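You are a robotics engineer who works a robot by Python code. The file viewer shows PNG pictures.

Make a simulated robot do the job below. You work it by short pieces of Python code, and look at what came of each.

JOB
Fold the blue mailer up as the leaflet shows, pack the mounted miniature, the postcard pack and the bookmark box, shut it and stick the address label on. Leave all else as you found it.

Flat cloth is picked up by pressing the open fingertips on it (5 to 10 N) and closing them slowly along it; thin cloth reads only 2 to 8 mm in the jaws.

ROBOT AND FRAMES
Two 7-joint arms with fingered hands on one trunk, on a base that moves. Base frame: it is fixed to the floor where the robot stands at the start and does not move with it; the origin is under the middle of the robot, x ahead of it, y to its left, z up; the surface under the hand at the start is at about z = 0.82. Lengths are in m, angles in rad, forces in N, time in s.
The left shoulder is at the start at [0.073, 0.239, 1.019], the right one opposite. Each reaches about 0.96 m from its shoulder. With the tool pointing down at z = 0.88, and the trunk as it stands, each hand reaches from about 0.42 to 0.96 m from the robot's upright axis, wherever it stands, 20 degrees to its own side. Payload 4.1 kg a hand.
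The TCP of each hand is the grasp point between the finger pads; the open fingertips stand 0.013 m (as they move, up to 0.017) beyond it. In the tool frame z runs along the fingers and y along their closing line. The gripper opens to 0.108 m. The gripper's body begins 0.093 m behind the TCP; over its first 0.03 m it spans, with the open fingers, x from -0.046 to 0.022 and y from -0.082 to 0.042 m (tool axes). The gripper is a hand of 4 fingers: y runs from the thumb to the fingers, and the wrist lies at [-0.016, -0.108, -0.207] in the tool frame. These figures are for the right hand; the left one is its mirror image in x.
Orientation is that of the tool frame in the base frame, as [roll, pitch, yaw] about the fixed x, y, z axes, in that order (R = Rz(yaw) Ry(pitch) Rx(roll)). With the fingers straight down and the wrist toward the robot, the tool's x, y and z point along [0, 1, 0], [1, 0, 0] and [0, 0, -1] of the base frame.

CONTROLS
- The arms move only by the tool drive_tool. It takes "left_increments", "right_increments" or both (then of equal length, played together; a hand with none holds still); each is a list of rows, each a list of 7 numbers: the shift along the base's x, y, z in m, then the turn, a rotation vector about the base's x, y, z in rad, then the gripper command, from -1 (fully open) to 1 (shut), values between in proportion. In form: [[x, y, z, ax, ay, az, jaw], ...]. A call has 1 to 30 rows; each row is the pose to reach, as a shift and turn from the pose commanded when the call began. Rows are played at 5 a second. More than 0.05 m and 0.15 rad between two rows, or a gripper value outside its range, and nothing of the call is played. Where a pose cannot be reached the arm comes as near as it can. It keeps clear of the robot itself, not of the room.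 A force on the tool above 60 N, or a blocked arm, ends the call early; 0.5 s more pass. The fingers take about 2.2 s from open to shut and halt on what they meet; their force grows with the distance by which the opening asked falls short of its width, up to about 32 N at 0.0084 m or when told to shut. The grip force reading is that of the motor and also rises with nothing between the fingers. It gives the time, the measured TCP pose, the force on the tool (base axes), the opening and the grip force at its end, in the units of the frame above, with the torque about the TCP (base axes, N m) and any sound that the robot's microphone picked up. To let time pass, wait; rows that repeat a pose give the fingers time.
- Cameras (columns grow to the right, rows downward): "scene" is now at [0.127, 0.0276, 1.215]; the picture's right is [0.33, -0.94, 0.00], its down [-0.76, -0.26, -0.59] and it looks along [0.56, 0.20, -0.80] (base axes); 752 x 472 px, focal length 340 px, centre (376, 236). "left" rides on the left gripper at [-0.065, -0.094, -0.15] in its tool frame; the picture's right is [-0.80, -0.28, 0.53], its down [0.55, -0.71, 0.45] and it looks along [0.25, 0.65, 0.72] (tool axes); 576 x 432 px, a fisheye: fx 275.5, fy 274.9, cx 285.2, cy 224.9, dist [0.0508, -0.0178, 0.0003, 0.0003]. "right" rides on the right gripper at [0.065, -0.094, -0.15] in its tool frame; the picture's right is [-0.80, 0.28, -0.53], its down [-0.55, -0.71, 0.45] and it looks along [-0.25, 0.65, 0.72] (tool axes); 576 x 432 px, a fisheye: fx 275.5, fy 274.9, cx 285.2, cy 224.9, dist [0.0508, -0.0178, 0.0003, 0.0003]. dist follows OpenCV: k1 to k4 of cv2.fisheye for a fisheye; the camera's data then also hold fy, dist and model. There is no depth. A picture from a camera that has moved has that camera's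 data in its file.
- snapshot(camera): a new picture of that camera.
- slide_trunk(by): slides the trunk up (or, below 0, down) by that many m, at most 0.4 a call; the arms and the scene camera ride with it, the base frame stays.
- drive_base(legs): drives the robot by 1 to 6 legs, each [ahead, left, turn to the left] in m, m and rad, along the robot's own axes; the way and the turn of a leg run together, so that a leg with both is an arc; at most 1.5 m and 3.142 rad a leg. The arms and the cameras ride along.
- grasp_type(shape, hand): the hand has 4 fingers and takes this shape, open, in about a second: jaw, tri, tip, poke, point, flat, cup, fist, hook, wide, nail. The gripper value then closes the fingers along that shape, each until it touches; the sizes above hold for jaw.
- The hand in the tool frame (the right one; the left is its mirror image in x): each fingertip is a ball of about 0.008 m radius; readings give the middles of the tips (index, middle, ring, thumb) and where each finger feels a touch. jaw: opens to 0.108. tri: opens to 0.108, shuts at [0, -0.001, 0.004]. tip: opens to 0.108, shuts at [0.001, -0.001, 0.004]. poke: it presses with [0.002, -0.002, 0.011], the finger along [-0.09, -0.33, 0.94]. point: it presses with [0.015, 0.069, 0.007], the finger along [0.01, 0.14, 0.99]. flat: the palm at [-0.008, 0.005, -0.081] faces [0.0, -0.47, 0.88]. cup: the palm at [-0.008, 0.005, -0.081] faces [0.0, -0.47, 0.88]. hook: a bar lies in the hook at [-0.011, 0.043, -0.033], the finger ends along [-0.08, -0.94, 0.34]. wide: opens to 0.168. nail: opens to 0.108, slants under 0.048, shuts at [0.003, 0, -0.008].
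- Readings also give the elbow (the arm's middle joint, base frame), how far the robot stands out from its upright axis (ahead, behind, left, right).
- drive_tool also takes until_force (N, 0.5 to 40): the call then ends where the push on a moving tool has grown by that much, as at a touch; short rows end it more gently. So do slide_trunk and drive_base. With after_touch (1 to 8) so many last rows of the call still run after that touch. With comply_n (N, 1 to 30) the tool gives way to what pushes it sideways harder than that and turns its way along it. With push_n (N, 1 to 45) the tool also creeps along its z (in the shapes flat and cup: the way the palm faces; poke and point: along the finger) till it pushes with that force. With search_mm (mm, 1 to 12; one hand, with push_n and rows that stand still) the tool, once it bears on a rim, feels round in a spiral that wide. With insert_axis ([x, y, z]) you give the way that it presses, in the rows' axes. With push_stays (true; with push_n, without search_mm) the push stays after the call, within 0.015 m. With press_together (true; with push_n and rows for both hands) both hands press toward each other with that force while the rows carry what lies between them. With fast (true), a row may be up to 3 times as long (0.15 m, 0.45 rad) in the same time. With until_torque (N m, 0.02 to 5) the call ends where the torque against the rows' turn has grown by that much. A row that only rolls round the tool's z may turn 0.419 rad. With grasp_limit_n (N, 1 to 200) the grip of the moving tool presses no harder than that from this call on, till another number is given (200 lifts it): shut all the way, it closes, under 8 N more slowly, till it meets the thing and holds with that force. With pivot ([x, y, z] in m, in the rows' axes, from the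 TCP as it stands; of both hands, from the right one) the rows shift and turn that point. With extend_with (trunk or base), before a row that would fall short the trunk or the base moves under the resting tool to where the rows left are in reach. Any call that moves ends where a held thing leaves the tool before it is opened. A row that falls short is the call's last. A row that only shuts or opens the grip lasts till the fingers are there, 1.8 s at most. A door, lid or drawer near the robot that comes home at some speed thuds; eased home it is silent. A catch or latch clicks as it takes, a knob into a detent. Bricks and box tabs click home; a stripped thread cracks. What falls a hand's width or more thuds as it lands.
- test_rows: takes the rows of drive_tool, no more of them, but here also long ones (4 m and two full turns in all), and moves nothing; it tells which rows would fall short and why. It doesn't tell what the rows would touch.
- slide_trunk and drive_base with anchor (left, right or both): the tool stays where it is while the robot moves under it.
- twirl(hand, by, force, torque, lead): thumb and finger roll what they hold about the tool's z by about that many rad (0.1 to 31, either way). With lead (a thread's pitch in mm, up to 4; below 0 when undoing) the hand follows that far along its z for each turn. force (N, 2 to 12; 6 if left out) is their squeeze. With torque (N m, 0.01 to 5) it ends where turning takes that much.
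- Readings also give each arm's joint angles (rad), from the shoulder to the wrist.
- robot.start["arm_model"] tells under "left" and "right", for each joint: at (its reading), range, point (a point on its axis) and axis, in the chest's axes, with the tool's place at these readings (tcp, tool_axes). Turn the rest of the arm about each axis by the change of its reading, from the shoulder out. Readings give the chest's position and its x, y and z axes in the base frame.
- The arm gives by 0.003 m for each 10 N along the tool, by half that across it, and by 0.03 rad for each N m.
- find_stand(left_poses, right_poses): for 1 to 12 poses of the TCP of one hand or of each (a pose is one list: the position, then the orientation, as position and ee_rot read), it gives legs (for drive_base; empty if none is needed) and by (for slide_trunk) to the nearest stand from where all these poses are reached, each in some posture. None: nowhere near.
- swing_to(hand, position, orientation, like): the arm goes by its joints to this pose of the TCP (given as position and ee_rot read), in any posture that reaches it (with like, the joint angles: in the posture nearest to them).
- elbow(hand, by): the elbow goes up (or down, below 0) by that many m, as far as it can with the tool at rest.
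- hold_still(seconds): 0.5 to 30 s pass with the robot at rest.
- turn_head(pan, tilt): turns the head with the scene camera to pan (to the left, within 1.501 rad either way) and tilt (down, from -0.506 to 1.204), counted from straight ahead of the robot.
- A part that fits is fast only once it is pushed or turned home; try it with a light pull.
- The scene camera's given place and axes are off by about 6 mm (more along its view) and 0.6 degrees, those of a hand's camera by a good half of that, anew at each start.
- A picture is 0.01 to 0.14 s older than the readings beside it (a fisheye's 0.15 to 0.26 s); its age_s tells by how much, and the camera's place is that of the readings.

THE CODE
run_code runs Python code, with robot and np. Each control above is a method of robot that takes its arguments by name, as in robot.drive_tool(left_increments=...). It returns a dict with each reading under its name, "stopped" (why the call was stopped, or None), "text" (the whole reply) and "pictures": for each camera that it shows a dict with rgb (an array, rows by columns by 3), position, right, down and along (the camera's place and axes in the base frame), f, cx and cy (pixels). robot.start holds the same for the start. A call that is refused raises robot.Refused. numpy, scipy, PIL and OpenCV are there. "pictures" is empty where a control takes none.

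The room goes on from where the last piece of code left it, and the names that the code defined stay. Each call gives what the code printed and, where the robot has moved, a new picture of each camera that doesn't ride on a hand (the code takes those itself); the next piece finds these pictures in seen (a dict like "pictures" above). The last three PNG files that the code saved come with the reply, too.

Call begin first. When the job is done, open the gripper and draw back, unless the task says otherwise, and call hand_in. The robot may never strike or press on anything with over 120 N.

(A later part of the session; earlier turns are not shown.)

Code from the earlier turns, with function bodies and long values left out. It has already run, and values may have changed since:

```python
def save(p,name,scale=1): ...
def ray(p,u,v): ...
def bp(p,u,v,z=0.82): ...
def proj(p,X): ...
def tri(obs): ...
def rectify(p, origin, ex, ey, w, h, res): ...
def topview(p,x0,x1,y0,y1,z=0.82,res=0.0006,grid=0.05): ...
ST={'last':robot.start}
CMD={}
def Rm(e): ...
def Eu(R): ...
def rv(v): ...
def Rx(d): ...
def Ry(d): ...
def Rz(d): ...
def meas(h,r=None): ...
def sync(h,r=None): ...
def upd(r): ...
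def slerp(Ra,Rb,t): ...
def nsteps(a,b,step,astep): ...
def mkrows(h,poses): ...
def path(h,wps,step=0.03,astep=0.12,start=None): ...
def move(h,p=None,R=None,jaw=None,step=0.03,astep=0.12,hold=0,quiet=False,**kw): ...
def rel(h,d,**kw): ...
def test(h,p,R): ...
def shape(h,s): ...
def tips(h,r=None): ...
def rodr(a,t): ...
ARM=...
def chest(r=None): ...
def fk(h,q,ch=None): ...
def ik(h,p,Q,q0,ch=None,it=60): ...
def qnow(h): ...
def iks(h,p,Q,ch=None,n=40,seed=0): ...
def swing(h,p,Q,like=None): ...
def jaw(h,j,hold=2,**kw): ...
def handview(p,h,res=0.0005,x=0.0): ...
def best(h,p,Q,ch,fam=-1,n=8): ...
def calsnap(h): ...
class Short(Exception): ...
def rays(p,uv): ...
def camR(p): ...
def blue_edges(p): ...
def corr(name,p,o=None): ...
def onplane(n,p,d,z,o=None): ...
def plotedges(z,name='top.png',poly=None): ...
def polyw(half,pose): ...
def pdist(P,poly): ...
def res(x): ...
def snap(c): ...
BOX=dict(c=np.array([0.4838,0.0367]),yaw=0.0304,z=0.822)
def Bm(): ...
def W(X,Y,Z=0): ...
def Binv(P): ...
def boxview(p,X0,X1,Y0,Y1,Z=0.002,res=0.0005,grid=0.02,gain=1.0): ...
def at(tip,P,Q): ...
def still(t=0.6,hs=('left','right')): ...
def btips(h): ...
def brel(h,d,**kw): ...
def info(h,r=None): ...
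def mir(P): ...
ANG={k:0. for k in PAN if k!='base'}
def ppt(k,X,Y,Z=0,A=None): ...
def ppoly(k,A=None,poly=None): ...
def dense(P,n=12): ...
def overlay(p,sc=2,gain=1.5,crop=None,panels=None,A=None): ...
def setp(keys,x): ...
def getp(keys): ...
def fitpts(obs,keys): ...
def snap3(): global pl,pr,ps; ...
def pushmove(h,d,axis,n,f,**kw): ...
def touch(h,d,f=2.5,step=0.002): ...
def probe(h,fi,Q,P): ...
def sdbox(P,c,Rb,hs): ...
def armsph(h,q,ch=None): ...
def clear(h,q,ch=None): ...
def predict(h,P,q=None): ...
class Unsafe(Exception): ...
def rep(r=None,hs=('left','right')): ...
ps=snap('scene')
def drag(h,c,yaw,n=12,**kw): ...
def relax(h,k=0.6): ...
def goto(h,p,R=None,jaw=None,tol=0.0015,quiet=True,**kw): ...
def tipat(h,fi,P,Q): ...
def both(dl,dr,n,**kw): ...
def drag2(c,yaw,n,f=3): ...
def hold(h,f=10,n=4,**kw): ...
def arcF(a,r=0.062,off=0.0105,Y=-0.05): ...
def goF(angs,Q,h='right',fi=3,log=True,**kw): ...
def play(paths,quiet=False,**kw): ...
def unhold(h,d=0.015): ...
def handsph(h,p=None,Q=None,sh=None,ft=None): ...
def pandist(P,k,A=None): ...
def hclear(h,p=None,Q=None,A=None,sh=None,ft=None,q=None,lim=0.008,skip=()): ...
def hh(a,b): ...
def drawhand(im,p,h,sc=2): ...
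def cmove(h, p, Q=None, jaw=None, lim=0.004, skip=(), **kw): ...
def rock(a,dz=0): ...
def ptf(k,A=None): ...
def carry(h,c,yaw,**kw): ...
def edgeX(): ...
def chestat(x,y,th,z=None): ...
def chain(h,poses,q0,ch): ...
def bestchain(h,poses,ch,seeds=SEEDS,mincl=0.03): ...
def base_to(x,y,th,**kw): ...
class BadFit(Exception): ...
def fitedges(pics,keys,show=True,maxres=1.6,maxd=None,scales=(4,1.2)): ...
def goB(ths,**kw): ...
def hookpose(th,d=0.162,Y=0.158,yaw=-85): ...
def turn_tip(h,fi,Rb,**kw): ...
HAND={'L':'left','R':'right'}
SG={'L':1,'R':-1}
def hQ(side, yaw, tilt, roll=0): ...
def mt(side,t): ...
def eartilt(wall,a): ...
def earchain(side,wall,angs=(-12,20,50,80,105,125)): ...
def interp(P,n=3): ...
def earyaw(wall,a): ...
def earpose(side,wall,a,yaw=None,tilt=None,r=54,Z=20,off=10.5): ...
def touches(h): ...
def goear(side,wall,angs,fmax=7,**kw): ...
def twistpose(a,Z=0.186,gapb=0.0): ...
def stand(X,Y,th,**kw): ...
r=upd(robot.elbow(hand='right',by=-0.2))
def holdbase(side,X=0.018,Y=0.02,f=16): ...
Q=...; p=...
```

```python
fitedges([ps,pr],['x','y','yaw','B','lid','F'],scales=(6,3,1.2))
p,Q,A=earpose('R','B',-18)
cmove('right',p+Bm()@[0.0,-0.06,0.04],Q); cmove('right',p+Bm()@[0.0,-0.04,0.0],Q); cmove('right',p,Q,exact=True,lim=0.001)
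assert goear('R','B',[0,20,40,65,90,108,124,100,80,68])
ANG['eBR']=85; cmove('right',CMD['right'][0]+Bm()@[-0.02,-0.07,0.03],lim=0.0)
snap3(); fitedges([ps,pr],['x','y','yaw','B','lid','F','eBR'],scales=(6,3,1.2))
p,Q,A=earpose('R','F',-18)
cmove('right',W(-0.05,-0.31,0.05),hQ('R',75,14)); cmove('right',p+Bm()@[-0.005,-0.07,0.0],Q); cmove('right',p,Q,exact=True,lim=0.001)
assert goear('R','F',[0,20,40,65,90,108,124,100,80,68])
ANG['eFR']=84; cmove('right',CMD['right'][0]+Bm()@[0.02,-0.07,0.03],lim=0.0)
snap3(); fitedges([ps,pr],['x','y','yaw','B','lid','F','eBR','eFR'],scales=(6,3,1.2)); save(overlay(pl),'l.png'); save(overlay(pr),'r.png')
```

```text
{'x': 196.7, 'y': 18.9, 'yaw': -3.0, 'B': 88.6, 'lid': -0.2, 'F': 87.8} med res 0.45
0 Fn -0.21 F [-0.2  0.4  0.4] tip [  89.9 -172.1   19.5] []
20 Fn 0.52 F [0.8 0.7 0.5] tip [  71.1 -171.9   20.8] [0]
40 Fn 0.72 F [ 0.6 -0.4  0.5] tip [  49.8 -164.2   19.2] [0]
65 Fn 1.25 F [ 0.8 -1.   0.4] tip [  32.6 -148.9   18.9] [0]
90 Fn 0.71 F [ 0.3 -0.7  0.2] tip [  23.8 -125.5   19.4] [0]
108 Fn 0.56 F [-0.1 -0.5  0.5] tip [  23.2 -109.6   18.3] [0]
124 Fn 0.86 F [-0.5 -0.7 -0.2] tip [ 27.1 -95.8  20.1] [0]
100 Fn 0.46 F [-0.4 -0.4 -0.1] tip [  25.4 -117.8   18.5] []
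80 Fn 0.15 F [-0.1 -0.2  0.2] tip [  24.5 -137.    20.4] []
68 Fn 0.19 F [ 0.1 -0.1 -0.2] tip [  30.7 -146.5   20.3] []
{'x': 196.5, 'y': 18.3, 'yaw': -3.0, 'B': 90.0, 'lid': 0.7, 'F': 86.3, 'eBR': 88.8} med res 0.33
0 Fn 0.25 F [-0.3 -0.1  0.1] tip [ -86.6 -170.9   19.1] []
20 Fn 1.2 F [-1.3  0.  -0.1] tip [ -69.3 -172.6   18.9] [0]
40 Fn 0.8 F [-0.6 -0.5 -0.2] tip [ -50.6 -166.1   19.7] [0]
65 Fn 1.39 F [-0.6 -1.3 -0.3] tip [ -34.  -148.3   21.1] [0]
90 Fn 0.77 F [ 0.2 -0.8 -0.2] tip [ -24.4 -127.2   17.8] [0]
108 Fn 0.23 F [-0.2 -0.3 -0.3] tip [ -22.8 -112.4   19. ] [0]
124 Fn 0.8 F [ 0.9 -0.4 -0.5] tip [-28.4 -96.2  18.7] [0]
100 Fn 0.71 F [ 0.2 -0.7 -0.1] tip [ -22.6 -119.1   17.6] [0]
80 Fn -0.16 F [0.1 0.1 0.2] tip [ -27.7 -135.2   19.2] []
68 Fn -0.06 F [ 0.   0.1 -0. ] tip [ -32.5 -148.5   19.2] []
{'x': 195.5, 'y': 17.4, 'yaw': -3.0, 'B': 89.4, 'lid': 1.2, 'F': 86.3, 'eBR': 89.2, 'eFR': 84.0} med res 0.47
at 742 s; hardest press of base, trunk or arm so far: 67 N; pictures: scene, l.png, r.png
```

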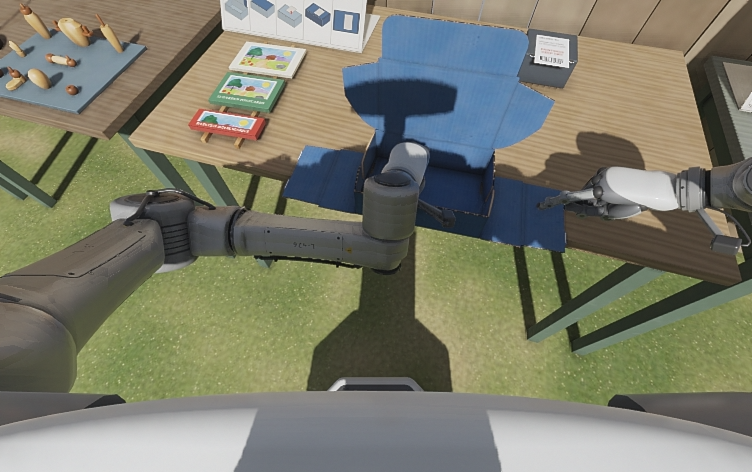

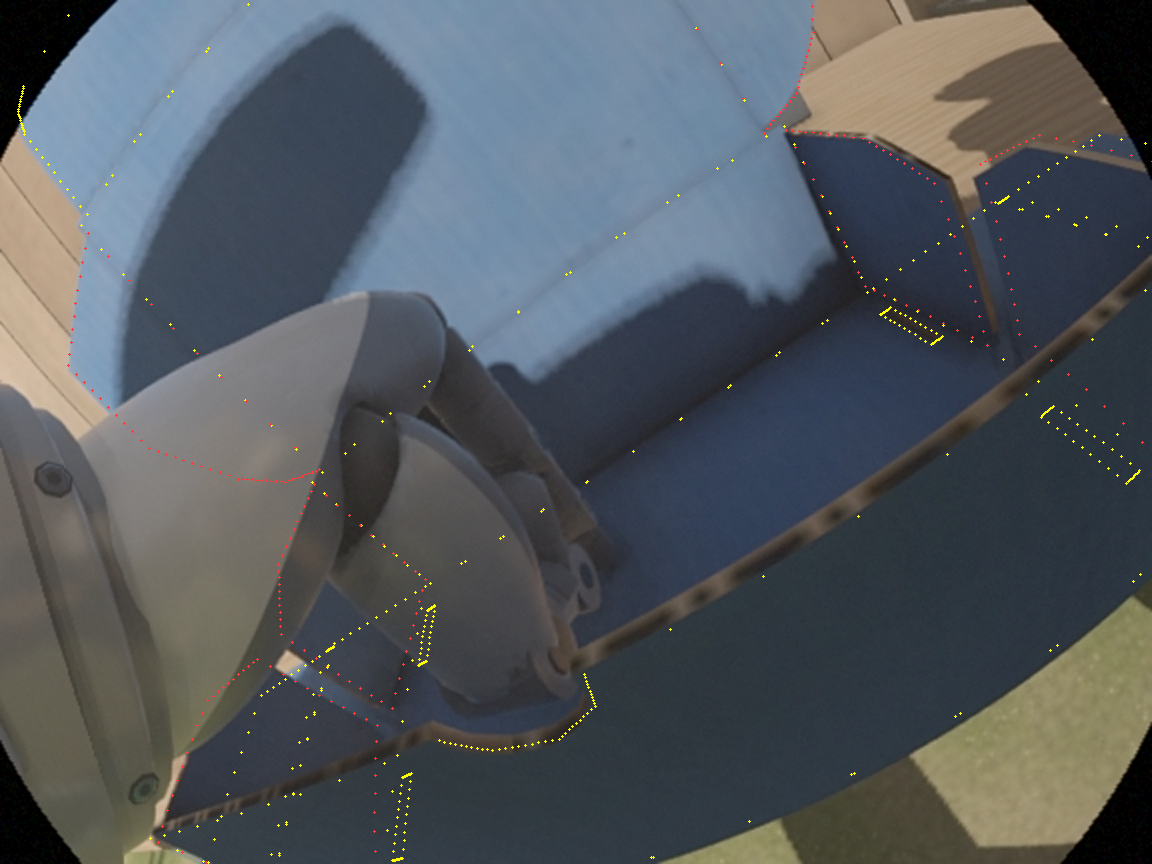

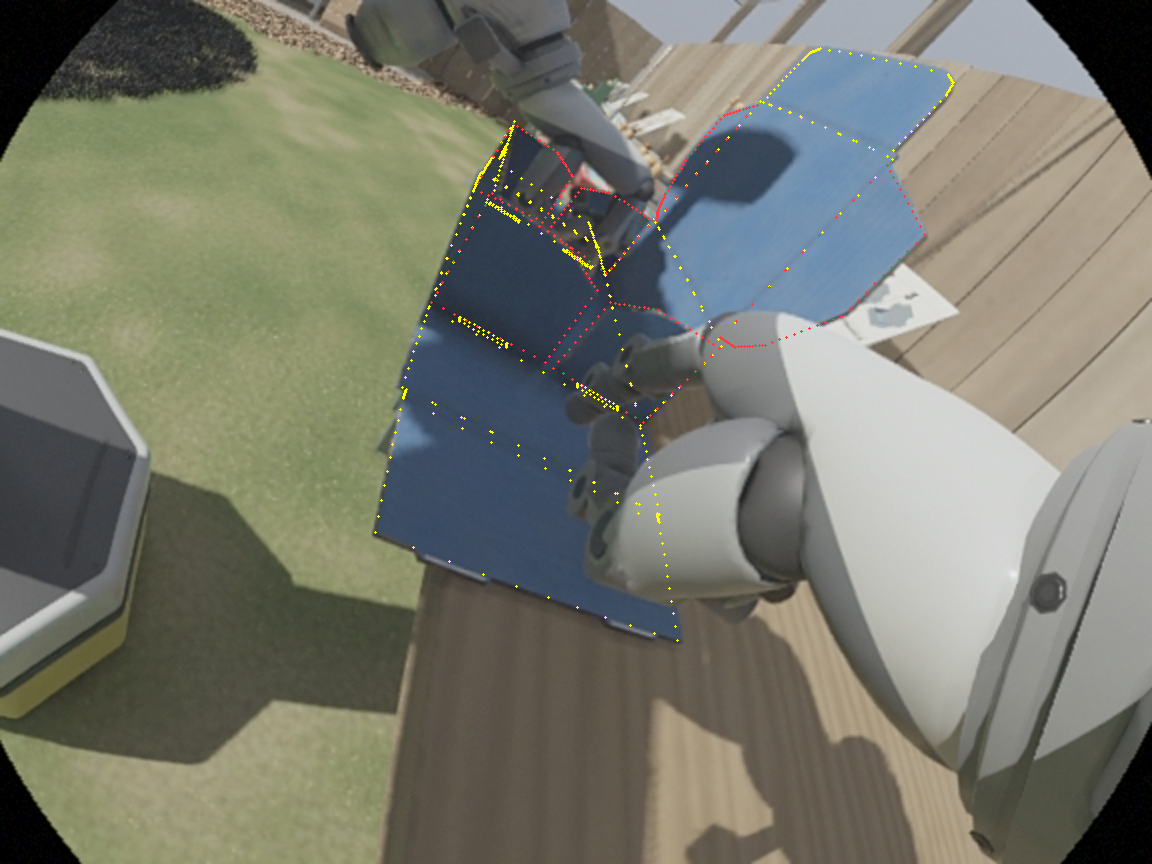

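```python
cmove('right',W(-0.04,-0.33,0.07),hQ('R',78,25)); shape('right','nail'); jaw('right',0.15); sync('right')
def sideA(side,th,phi):
    return {**ANG,'S'+side:th,'T'+side:phi*0.55,'I'+side:phi*0.45}
def hookS(side,th,phi,X=-57,Y=260,yaw=78,off=10.5):
    A=sideA(side,th,phi); P=ppt('I'+side,X,SG[side]*Y,-off,A); tilt=np.interp(th+phi,[0,40,110,190],[30,28,12,-8]); Q=hQ(side,yaw,tilt)
    return tipat(HAND[side],3,P,Q),Q,A
print(edgeX())
q=qnow('right')
for th,phi in [(-2,0),(15,12),(30,22),(50,22),(70,20),(90,20),(90,60),(90,100)]:
    p,Q,A=hookS('R',th,phi); q,e=ik('right',p,Q,q); print(th,phi,q.round(2),round(e,3),round(clear('right',q)[0],3),hclear('right',p,Q,A,q=q,lim=0.008),hh(handsph('right',p,Q),handsph('left')),
       'I-dust',round(1000*pandist(dense(ppoly('IR',A),20),'dR',A).min()))
```

```text
-0.028307793505761708
-2 0 [-0.21  1.04 -0.07  2.1   1.95 -0.81 -1.11] 0.0 0.05 {'IR': (0, 'th3')} (154, 'idx1', 'cam') I-dust 112
15 12 [-0.21  1.14 -0.01  2.21  1.94 -0.78 -0.95] 0.0 0.105 {'IR': (0, 'th3')} (138, 'idx1', 'cam') I-dust 91
30 22 [-0.14  1.25 -0.06  2.32  1.83 -0.71 -0.72] 0.0 0.153 {'IR': (0, 'th3')} (117, 'idx2', 'cam') I-dust 68
50 22 [ 0.04  1.33 -0.21  2.42  1.62 -0.68 -0.39] 0.0 0.195 {'IR': (0, 'th3')} (90, 'idx2', 'cam') I-dust 21
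70 20 [ 0.26  1.29 -0.38  2.48  1.39 -0.77 -0.1 ] 0.0 0.221 {'IR': (0, 'th3')} (68, 'idx3', 'cam') I-dust 2
90 20 [ 0.39  1.02 -0.41  2.48  1.22 -1.11  0.05] 0.0 0.169 {'IR': (0, 'th3')} (46, 'idx2', 'palm') I-dust 1
90 60 [ 0.57  0.91 -0.63  2.43  1.1  -1.29  0.19] 0.0 0.136 {'IR': (0, 'th3')} (-5, 'idx2', 'palm') I-dust 1
90 100 [ 0.66  0.82 -0.79  2.34  1.02 -1.42  0.23] 0.0 0.118 {'IR': (0, 'th3')} (-20, 'idx1', 'palm') I-dust 1
at 746 s; hardest press of base, trunk or arm so far: 67 N; pictures: scene
```

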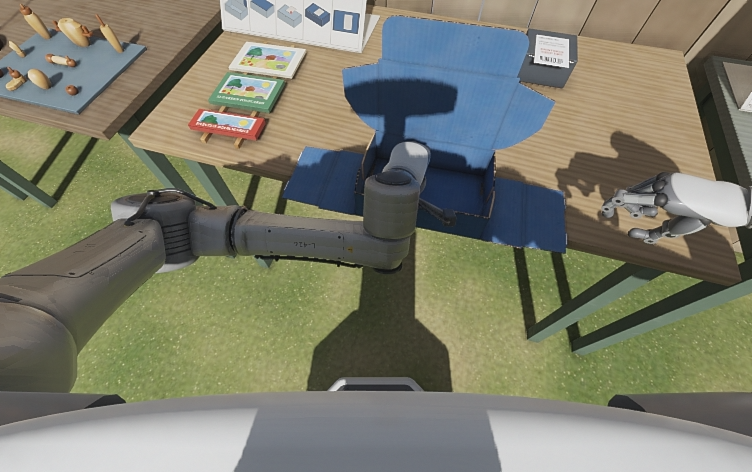

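```python
def hookS(side,th,phi,X=-57,Y=260,off=10.5):
    A=sideA(side,th,phi); P=ppt('I'+side,X,SG[side]*Y,-off,A); tilt=np.interp(th+phi,[0,40,110,190],[30,28,14,-6]); Q=hQ(side,np.interp(th,[15,70],[80,98]),tilt)
    return tipat(HAND[side],3,P,Q),Q,A
def goS(side,seq,fmax=7,need=True,**kw):
    h=HAND[side]
    for th,phi in seq:
        p,Q,A=hookS(side,th,phi,**kw); r=move(h,p,Q,step=0.01,astep=0.08,hold=2,quiet=True); F=np.array(r[h+'_mean force'])@Bm(); n=ptf('I'+side,A)[0][:,2]
        print(th,phi,'Fn',round(-F@n,2),'F',F.round(1),'tip',btips(h)[3],touches(h))
        if np.linalg.norm(F)>fmax or (need and not touches(h)): print('stop'); return False
    return True
p,Q,A=hookS('R',-2,0)
cmove('right',p+Bm()@[-0.005,-0.045,0.05],Q); cmove('right',p+Bm()@[-0.005,-0.04,0.0],Q,lim=0.002); cmove('right',p,Q,exact=True,lim=-0.001,step=0.01); info('right')
ok=goS('R',[(6,5),(15,12),(30,22),(45,22)])
ANG.update(sideA('R',45,22)); snap3(); fitedges([ps,pr],['x','y','yaw','SR','TR','B','lid'],scales=(6,3,1.2)); save(overlay(pr),'r.png'); save(overlay(pl),'l.png')
```

```text
R [ -53.7 -228.2   -6.7] F [0.11, -0.2, 0.13] idx [ -50.1 -207.4   15.3] th [ -56.8 -259.2  -14.2] touch None None
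6 5 Fn 0.47 F [-0.1  0.1 -0.5] tip [ -56.6 -260.9    9.9] [3]
15 12 Fn 0.64 F [-0.2 -0.6 -0.4] tip [ -56.3 -255.8   38.7] [3]
30 22 Fn 1.18 F [-0.3 -0.6 -1.2] tip [ -54.9 -235.3   81.6] [3]
45 22 Fn 0.45 F [ 0.5 -0.2 -0.7] tip [ -57.2 -212.4  109.5] [3]
{'x': 197.1, 'y': 19.1, 'yaw': -3.8, 'SR': 48.8, 'TR': 2.5, 'B': 88.2, 'lid': 0.6} med res 0.42
at 757 s; hardest press of base, trunk or arm so far: 67 N; pictures: scene, r.png, l.png
```

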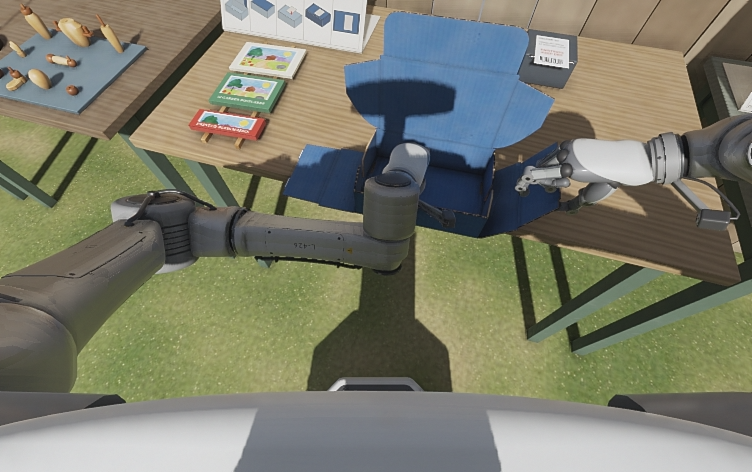

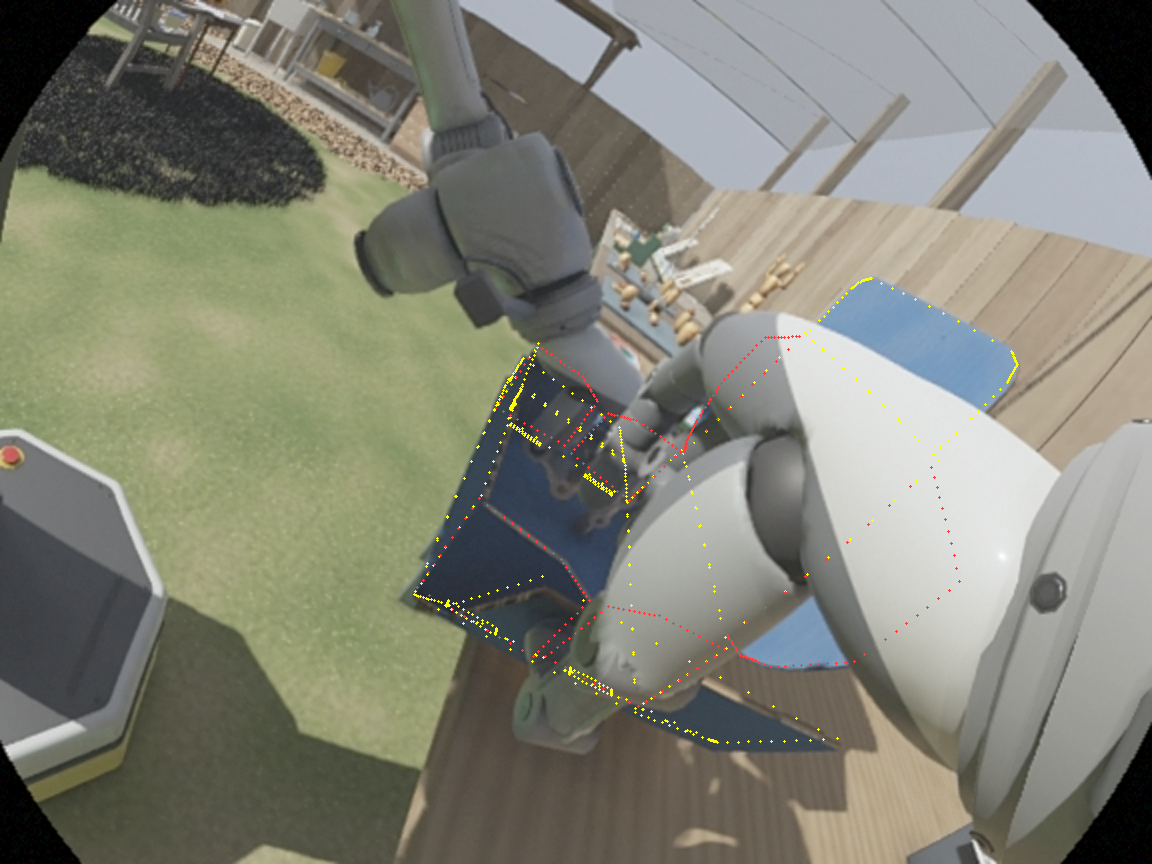

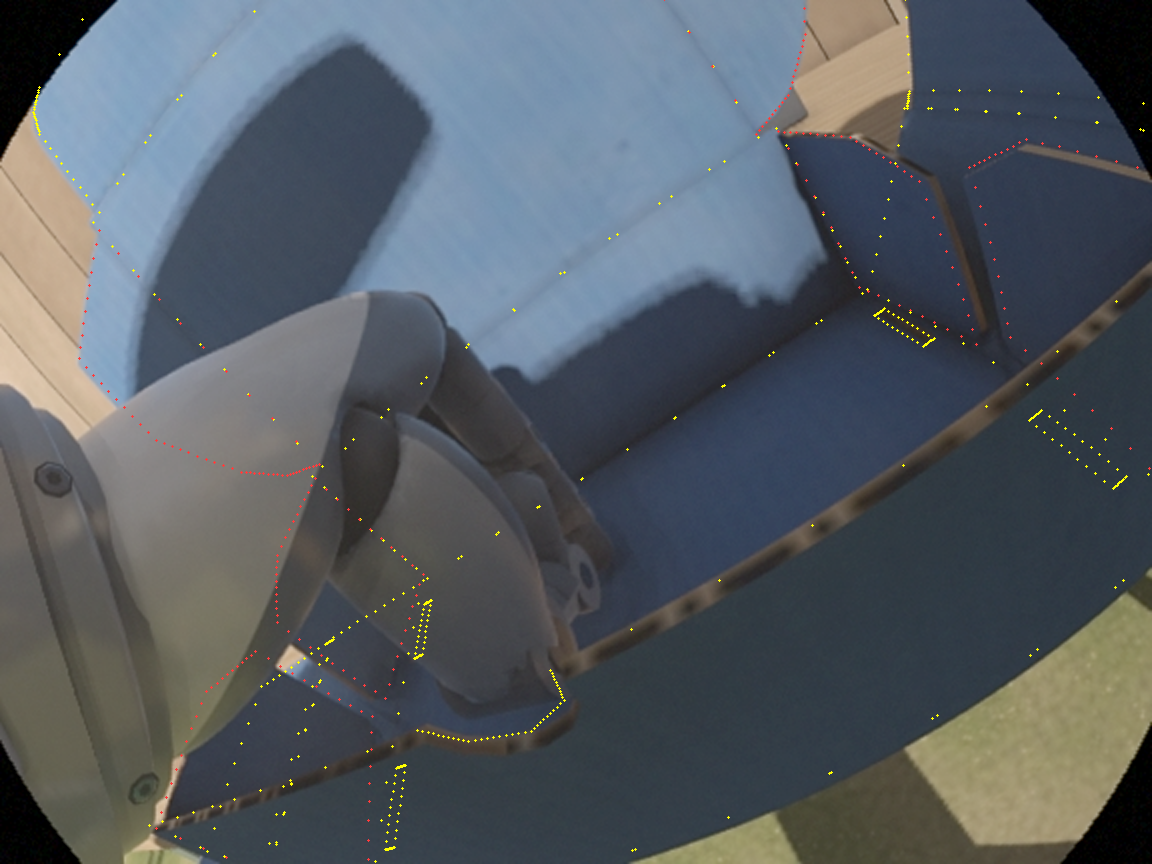

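```python
ok=goS('R',[(56,18),(66,18),(77,18),(88,18),(90,26)],fmax=5)
ANG.update(sideA('R',89,26)); snap3(); save(overlay(pr),'r0.png'); save(overlay(pl),'l0.png'); print(qnow('right'))
if ok: goS('R',[(75,14),(60,8),(50,4),(42,2)],need=False)
ANG.update(sideA('R',54,3)); snap3(); fitedges([ps,pr],['x','y','yaw','SR','TR','B','lid'],scales=(6,3,1.2)); save(overlay(pr),'r.png')
```

```text
56 18 Fn 0.84 F [-0.1 -0.7 -0.5] tip [ -56.5 -195.5  122.5] [3]
66 18 Fn 0.61 F [ 0.2 -0.5 -0.8] tip [ -58.6 -172.7  132.9] [3]
77 18 Fn 0.79 F [ 0.1 -0.8 -0.2] tip [ -57.1 -145.2  140.5] [3]
88 18 Fn 0.79 F [ 0.  -0.7  0.3] tip [ -56.  -117.8  142. ] [3]
90 26 Fn 1.36 F [ 0.2 -1.4  0.2] tip [ -57.8 -105.5  139.8] [3]
[ 0.497  1.096 -0.461  2.393  1.609 -1.059 -0.351]
75 14 Fn 0.55 F [-0.3 -0.6 -0.1] tip [ -54.5 -155.4  137. ] []
60 8 Fn 0.12 F [-0.4 -0.1 -0.1] tip [ -55.4 -193.6  121. ] []
50 4 Fn 0.21 F [-0.4 -0.2 -0.1] tip [ -55.2 -218.   105.4] []
42 2 Fn 0.02 F [-0.1 -0.1  0. ] tip [ -54.9 -231.    88.2] []
{'x': 194.6, 'y': 21.4, 'yaw': -3.7, 'SR': 51.1, 'TR': -3.3, 'B': 88.2, 'lid': 0.3} med res 0.31
at 771 s; hardest press of base, trunk or arm so far: 67 N; pictures: scene, r0.png, l0.png, r.png
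```

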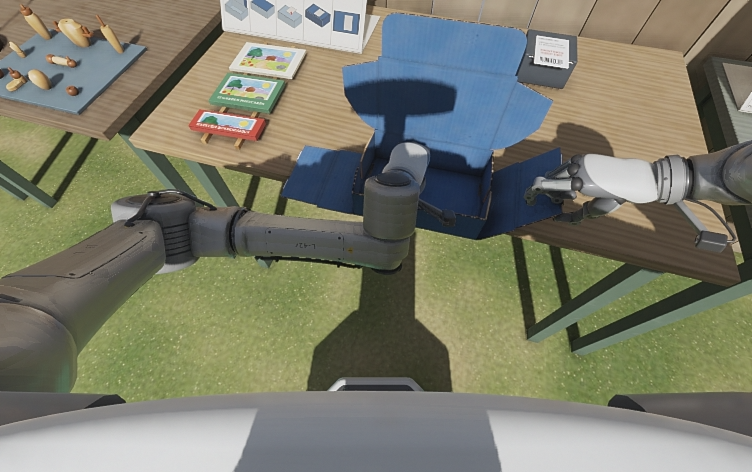

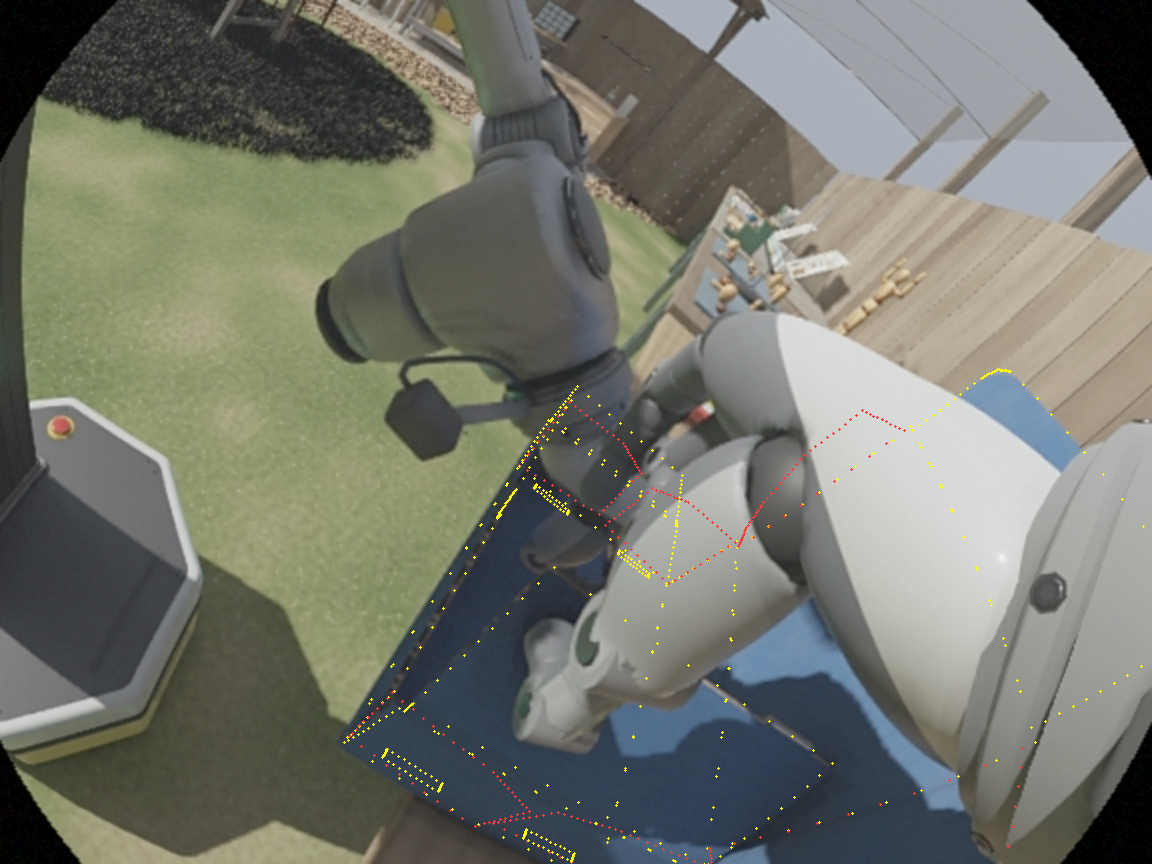

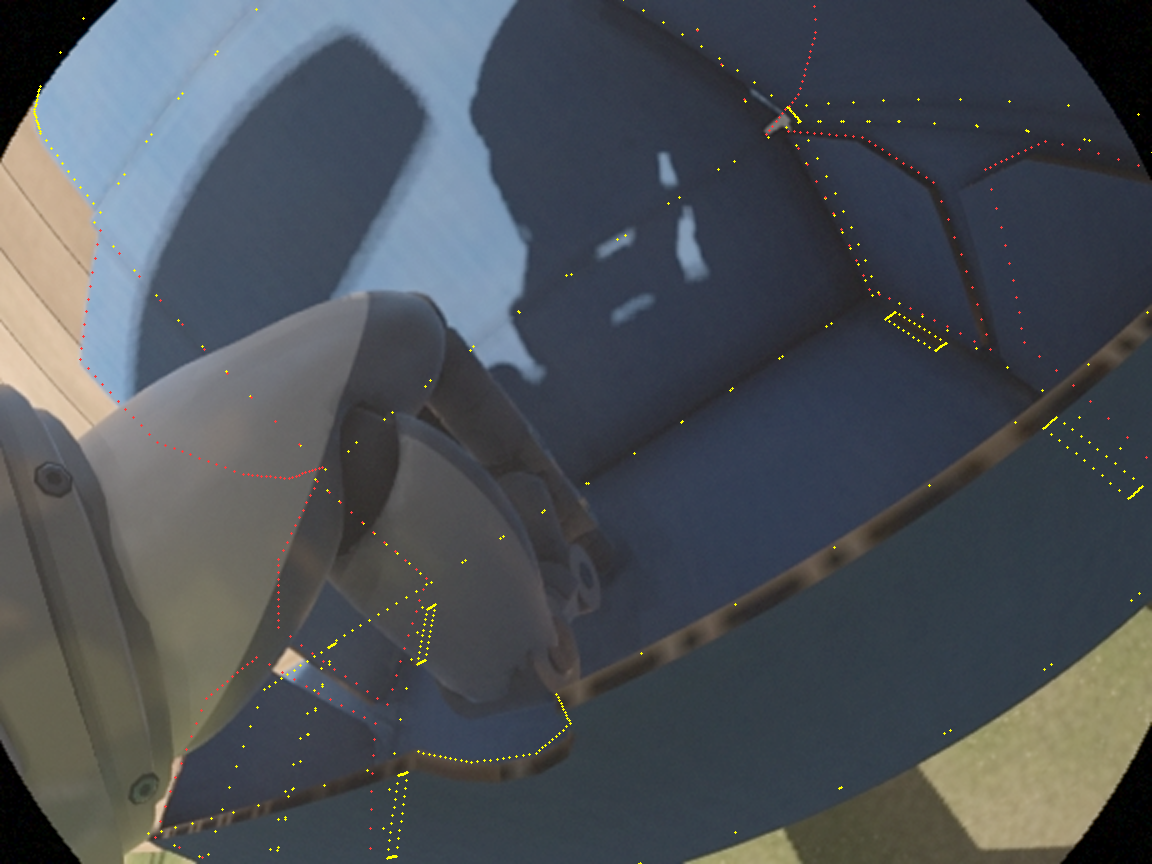

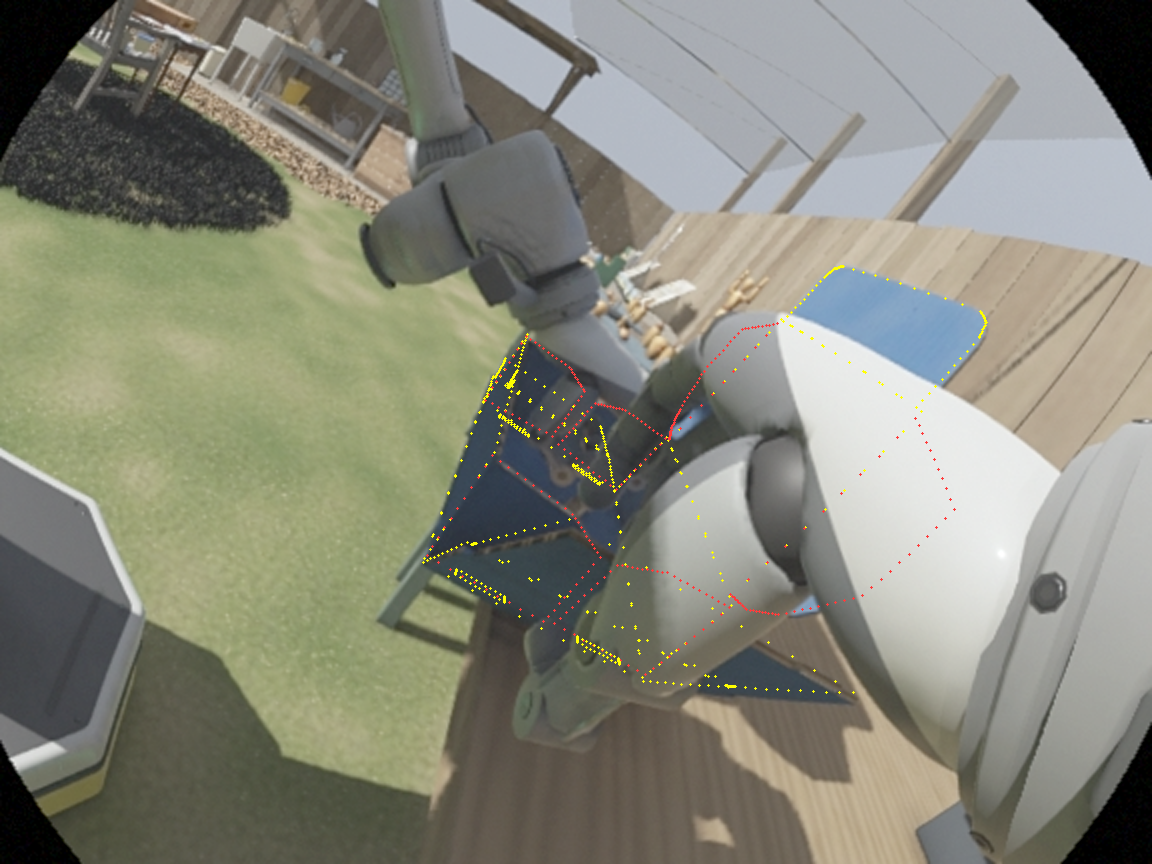

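```python
ANG['TR']=0; ANG['IR']=0; ANG['SR']=50
cmove('right',CMD['right'][0]+Bm()@[0,-0.035,0.045],lim=0.001); cmove('right',W(0.0,-0.30,0.19),hQ('R',55,10))
unhold('left'); cmove('left',CMD['left'][0]+[0,0,0.11],lim=0.002)
cmove('left',W(-0.03,0.15,0.15),hQ('L',30,10)); cmove('left',W(0.02,0.27,0.15),hQ('L',45,10))
stand(-0.565,0.031,-0.22,anchor='both')
for h in ARM: print(qnow(h),ST['last'][h+'_elbow'],clear(h,qnow(h)))
fitedges(snap3(),['x','y','yaw','B','lid','F','SR'],scales=(6,3,1.2))
shape('right','poke'); shape('left','nail'); jaw('left',0.15); sync('left'); sync('right')
r=upd(robot.elbow(hand='left',by=float(1.12-ST['last']['left_elbow'][2]))); sync('left'); print(qnow('left'),r['left_elbow'])
def holdbase(side,X=0.018,Y=0.02,f=16,Z=0.17):
    h=HAND[side]; s=SG[side]; Qh=hQ(side,0,20)
    cmove(h,tipat(h,0,W(-0.02,s*0.2,Z),Qh),Qh)
    cmove(h,tipat(h,0,W(X-0.01,s*Y,Z-0.03),Qh),Qh)
    cmove(h,tipat(h,0,W(X,s*Y,0.022),Qh),Qh,exact=True,lim=0.002); touch(h,[0,0,-0.02],3); hold(h,f,n=6); info(h)
holdbase('R',X=0.022,Y=0.052)
cmove('left',W(-0.04,0.33,0.07),hQ('L',78,25))
snap3(); fitedges([ps,pl],['x','y','yaw','B','lid','F'],scales=(6,3,1.2)); print(edgeX())
q=qnow('left')
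for th,phi in [(-2,0),(15,12),(30,22),(50,22),(70,20),(90,20),(90,60),(90,80),(90,100)]:
    p,Q,A=hookS('L',th,phi); q,e=ik('left',p,Q,q); print(th,phi,q.round(2),round(e,3),round(clear('left',q)[0],3),hclear('left',p,Q,A,q=q,lim=0.008),hh(handsph('left',p,Q),handsph('right')))
```

```text
base [-0.366, 0.0847, -0.276] None
[ 0.583  1.827 -1.023  2.347  0.895 -0.298  0.677] [-0.0821, 0.6397, 1.286] (np.float64(0.21719972727063502), 'items', 3)
[ 0.829  1.077 -0.576  1.979  1.634 -1.094 -0.278] [-0.2078, -0.5121, 1.1148] (np.float64(0.2904841905057618), 'table', 3)
{'x': 193.2, 'y': 21.7, 'yaw': -3.6, 'B': 88.1, 'lid': 0.3, 'F': 87.9, 'SR': 49.7} med res 0.45
[-0.038  1.405 -0.045  2.349  1.196 -0.822  0.272] [-0.1025, 0.6505, 1.13]
R [ 21.9 -54.9  12.7] F [-1.14, -0.82, 13.38] idx [ 24.8 -52.8  10.2] th [  2.4 -49.3  53.8] touch [[0.0045, 0.004, 0.0122], None, None, None] None
{'x': 194.8, 'y': 21.0, 'yaw': -3.4, 'B': 89.2, 'lid': -0.7, 'F': 87.9} med res 0.48
-0.027282499839563726
-2 0 [-0.13  1.01 -0.09  2.03  1.97 -0.89 -1.13] 0.0 0.053 {'IL': (0, 'th3')} (183, 'idx1', 'cam')
15 12 [-0.12  1.1  -0.04  2.14  1.96 -0.86 -0.98] 0.0 0.092 {'IL': (0, 'th3')} (168, 'idx1', 'cam')
30 22 [-0.01  1.18 -0.07  2.21  1.95 -0.9  -0.86] 0.0 0.133 {'IL': (0, 'th3')} (144, 'idx2', 'cam')
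50 22 [ 0.18  1.2  -0.18  2.25  1.93 -0.97 -0.74] 0.0 0.18 {'IL': (0, 'th3')} (111, 'idx2', 'cam')
70 20 [ 0.38  1.16 -0.32  2.27  1.88 -1.05 -0.65] 0.0 0.218 {'IL': (0, 'th3')} (76, 'idx2', 'cam')
90 20 [ 0.54  1.09 -0.48  2.3   1.7  -1.06 -0.45] 0.0 0.206 {'IL': (0, 'th3')} (45, 'idx2', 'cam')
90 60 [ 0.7   0.99 -0.69  2.3   1.47 -1.15 -0.25] 0.0 0.184 {'IL': (0, 'th3')} (22, 'idx1', 'flange')
90 80 [ 0.74  0.93 -0.78  2.28  1.38 -1.21 -0.2 ] 0.0 0.17 {'IL': (0, 'th3')} (6, 'idx1', 'flange')
90 100 [ 0.77  0.89 -0.85  2.25  1.3  -1.27 -0.16] 0.0 0.159 {'F': (0, 'idx2'), 'IL': (0, 'th3')} (3, 'idx1', 'th1')
at 805 s; hardest press of base, trunk or arm so far: 67 N; pictures: scene
```

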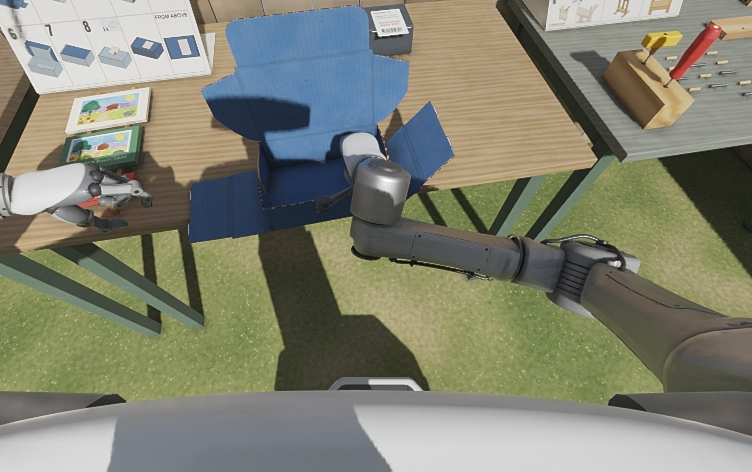

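```python
p,Q,A=hookS('L',-2,0,X=-50)
cmove('left',p+Bm()@[-0.005,0.045,0.05],Q); cmove('left',p+Bm()@[-0.005,0.04,0.0],Q,lim=0.002); cmove('left',p,Q,exact=True,lim=-0.001,step=0.01); info('left')
ok=goS('L',[(8,6),(22,14),(38,16),(54,16),(66,16),(77,16),(88,18),(90,26)],fmax=5,X=-50)
ANG.update(sideA('L',89,26)); snap3(); save(overlay(pr),'r0.png')
if ok: ok=goS('L',[(90,40),(90,52),(90,64),(90,76)],fmax=7,X=-50)
ANG.update(sideA('L',90,76)); snap3(); save(overlay(pr),'r.png'); save(overlay(pl),'l.png'); info('right')
```

```text
L [-44.2 228.8  -5.9] F [0.54, 1.18, 0.13] idx [-40.9 206.6  16.6] th [-47.5 260.1 -13.9] touch [None, None, None, [-0.0004, -0.0408, -0.0331]] None
8 6 Fn 0.69 F [-0.1  0.3 -0.6] tip [-52.  261.4  16.2] [3]
22 14 Fn 0.95 F [-0.1  0.1 -1.1] tip [-50.5 249.   57.9] [3]
38 16 Fn 0.68 F [-0.1 -0.1 -1.2] tip [-50.7 225.7  93.8] [3]
54 16 Fn 0.8 F [ 0.5  0.8 -0.1] tip [-51.6 197.7 120.1] [3]
66 16 Fn 0.68 F [-0.1  0.6 -0.5] tip [-51.  172.6 133.2] [3]
77 16 Fn 0.71 F [-0.2  0.7 -0.3] tip [-47.4 147.9 138.9] [3]
88 18 Fn 0.28 F [0.4 0.3 0. ] tip [-51.2 116.6 143.2] [3]
90 26 Fn 1.36 F [-0.7  1.5  0.1] tip [-48.2 102.5 141.4] [3]
90 40 Fn 1.69 F [0.2 1.  1.4] tip [-51.2  89.  134.1] [3]
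90 52 Fn 2.08 F [0.8 1.3 1.6] tip [-49.7  79.9 127.4] [3]
90 64 Fn 1.97 F [0.5 1.  1.7] tip [-51.9  70.9 114.8] [3]
90 76 Fn 1.48 F [0.3 0.9 1.3] tip [-49.   61.7 107.3] [3]
R [ 21.5 -54.4  12.1] F [3.72, -0.24, 16.9] idx [ 17.7 -51.    9.6] th [  2.  -48.8  53.2] touch [[0.0055, -0.0027, 0.0105], None, None, None] None
at 825 s; hardest press of base, trunk or arm so far: 67 N; pictures: scene, r0.png, r.png, l.png
```

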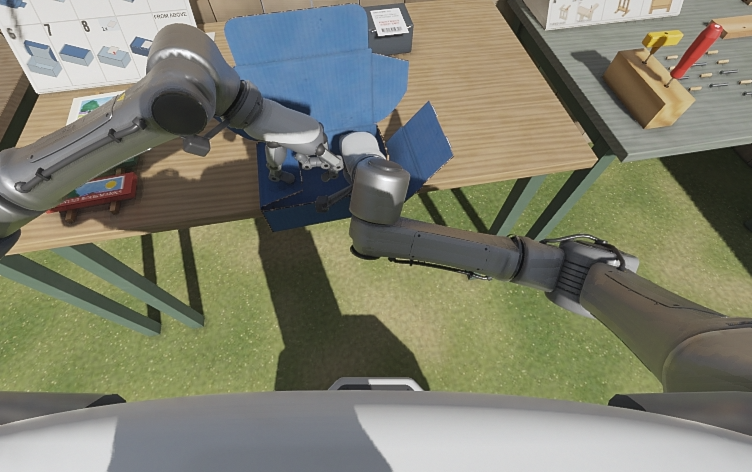

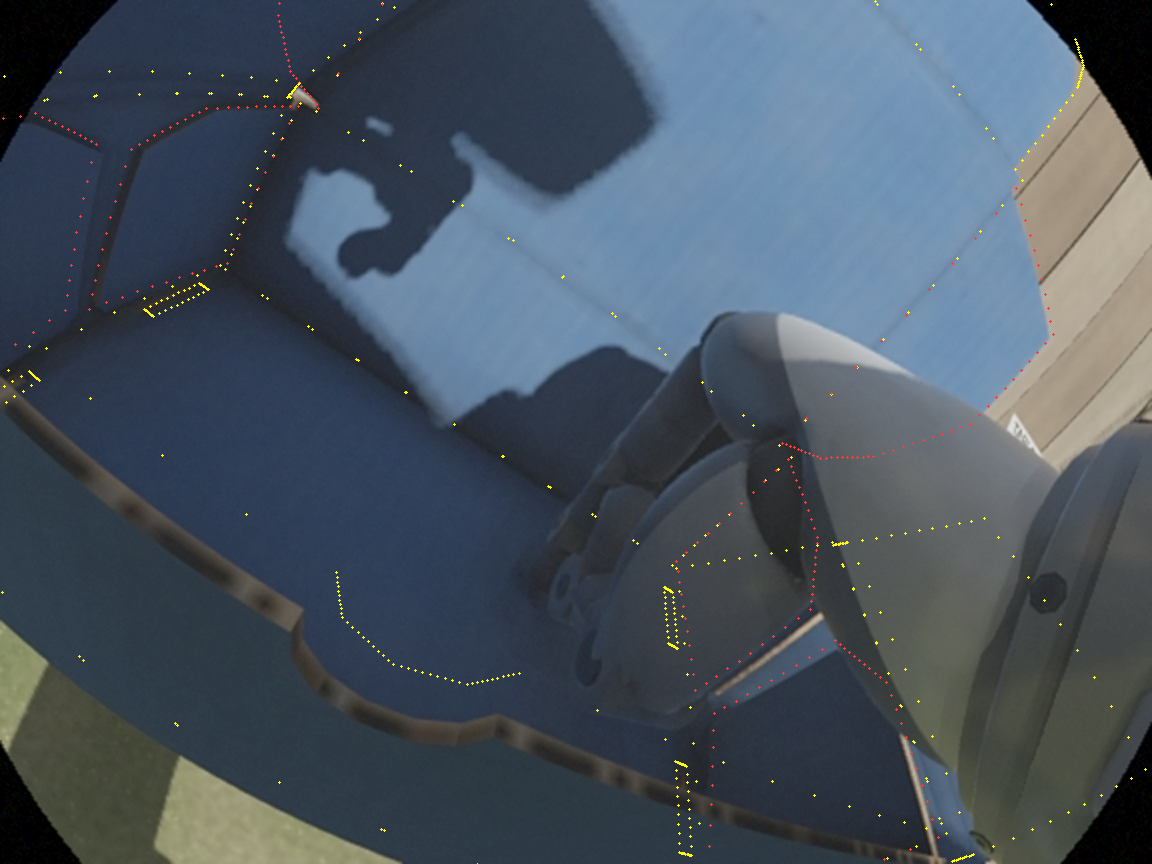

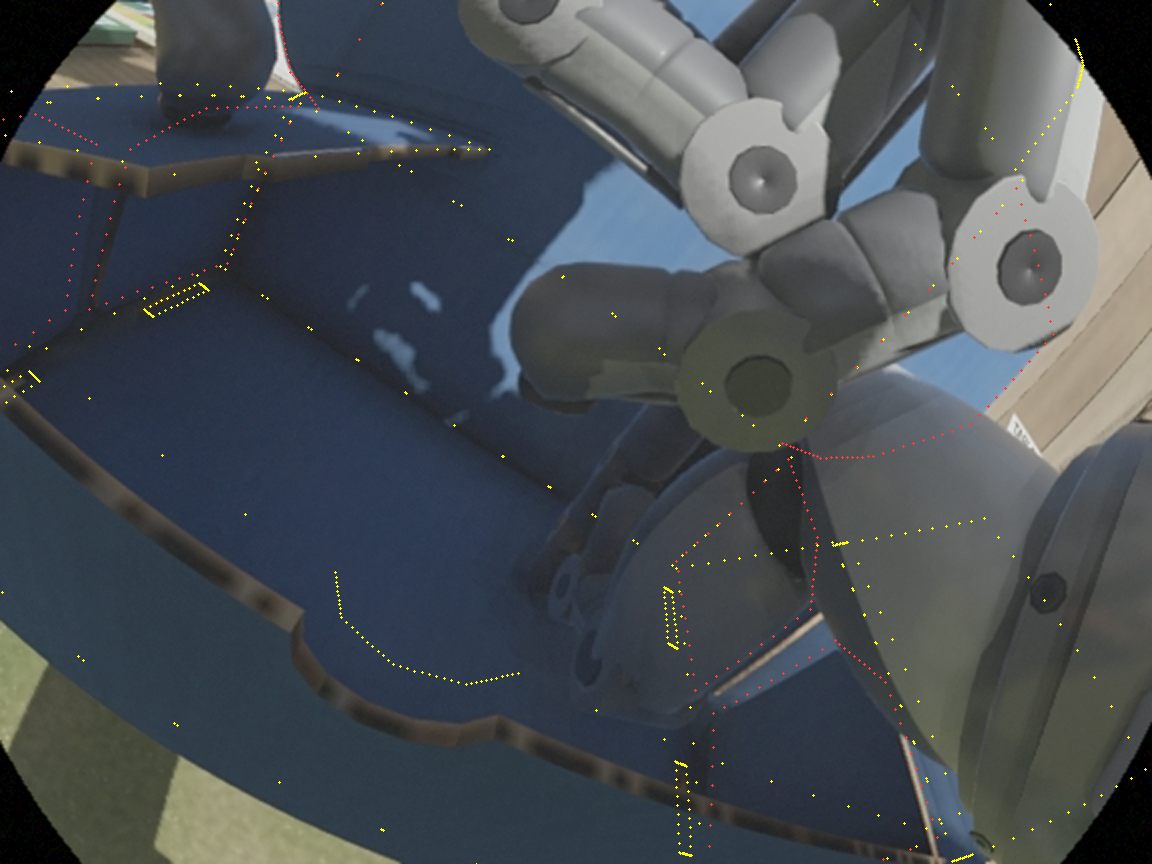

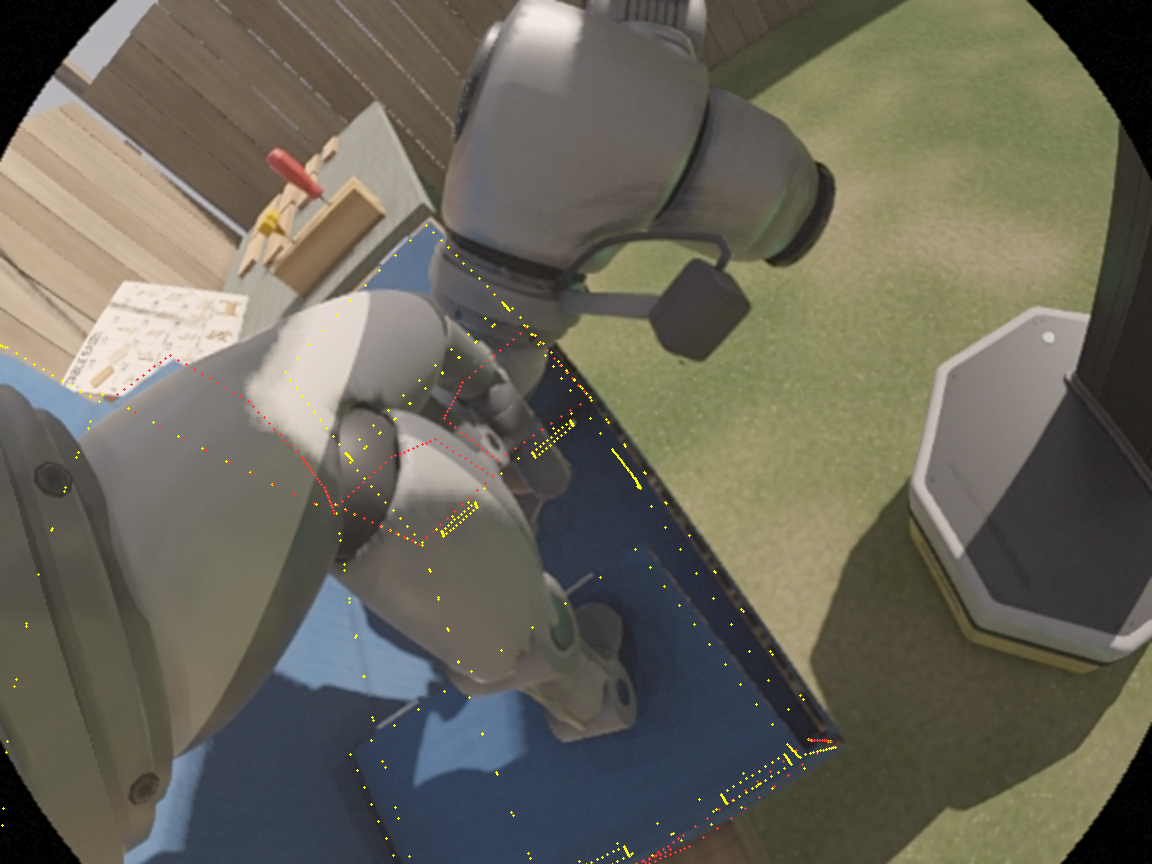

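```python
import inspect
snap3()
save(ps,'s.png',2); save(pl,'l.png',1.5); save(pr,'r.png',1.5)
print(BOX,ANG)
```

```text
{'c': array([0.1948, 0.021 ]), 'yaw': np.float64(-0.05930321262065342), 'z': 0.8205} {'F': np.float64(87.86310133622423), 'B': np.float64(89.21233578140917), 'lid': np.float64(-0.6913845515509239), 'tuck': np.float64(-0.5888989079891702), 'eFL': np.float64(84.25799282621233), 'eBL': np.float64(86.28817400864178), 'dL': np.float64(-4.038042404818615), 'SL': 90, 'TL': 41.800000000000004, 'IL': 34.2, 'eFR': np.float64(84.0), 'eBR': np.float64(89.24211161632313), 'dR': np.float64(0.07815505165283079), 'SR': np.float64(49.729887256993834), 'TR': 0, 'IR': 0, 'pitch': 0, 'roll': 0.0, 'dz': 0.0}
at 825 s; hardest press of base, trunk or arm so far: 67 N; pictures: s.png, l.png, r.png
```

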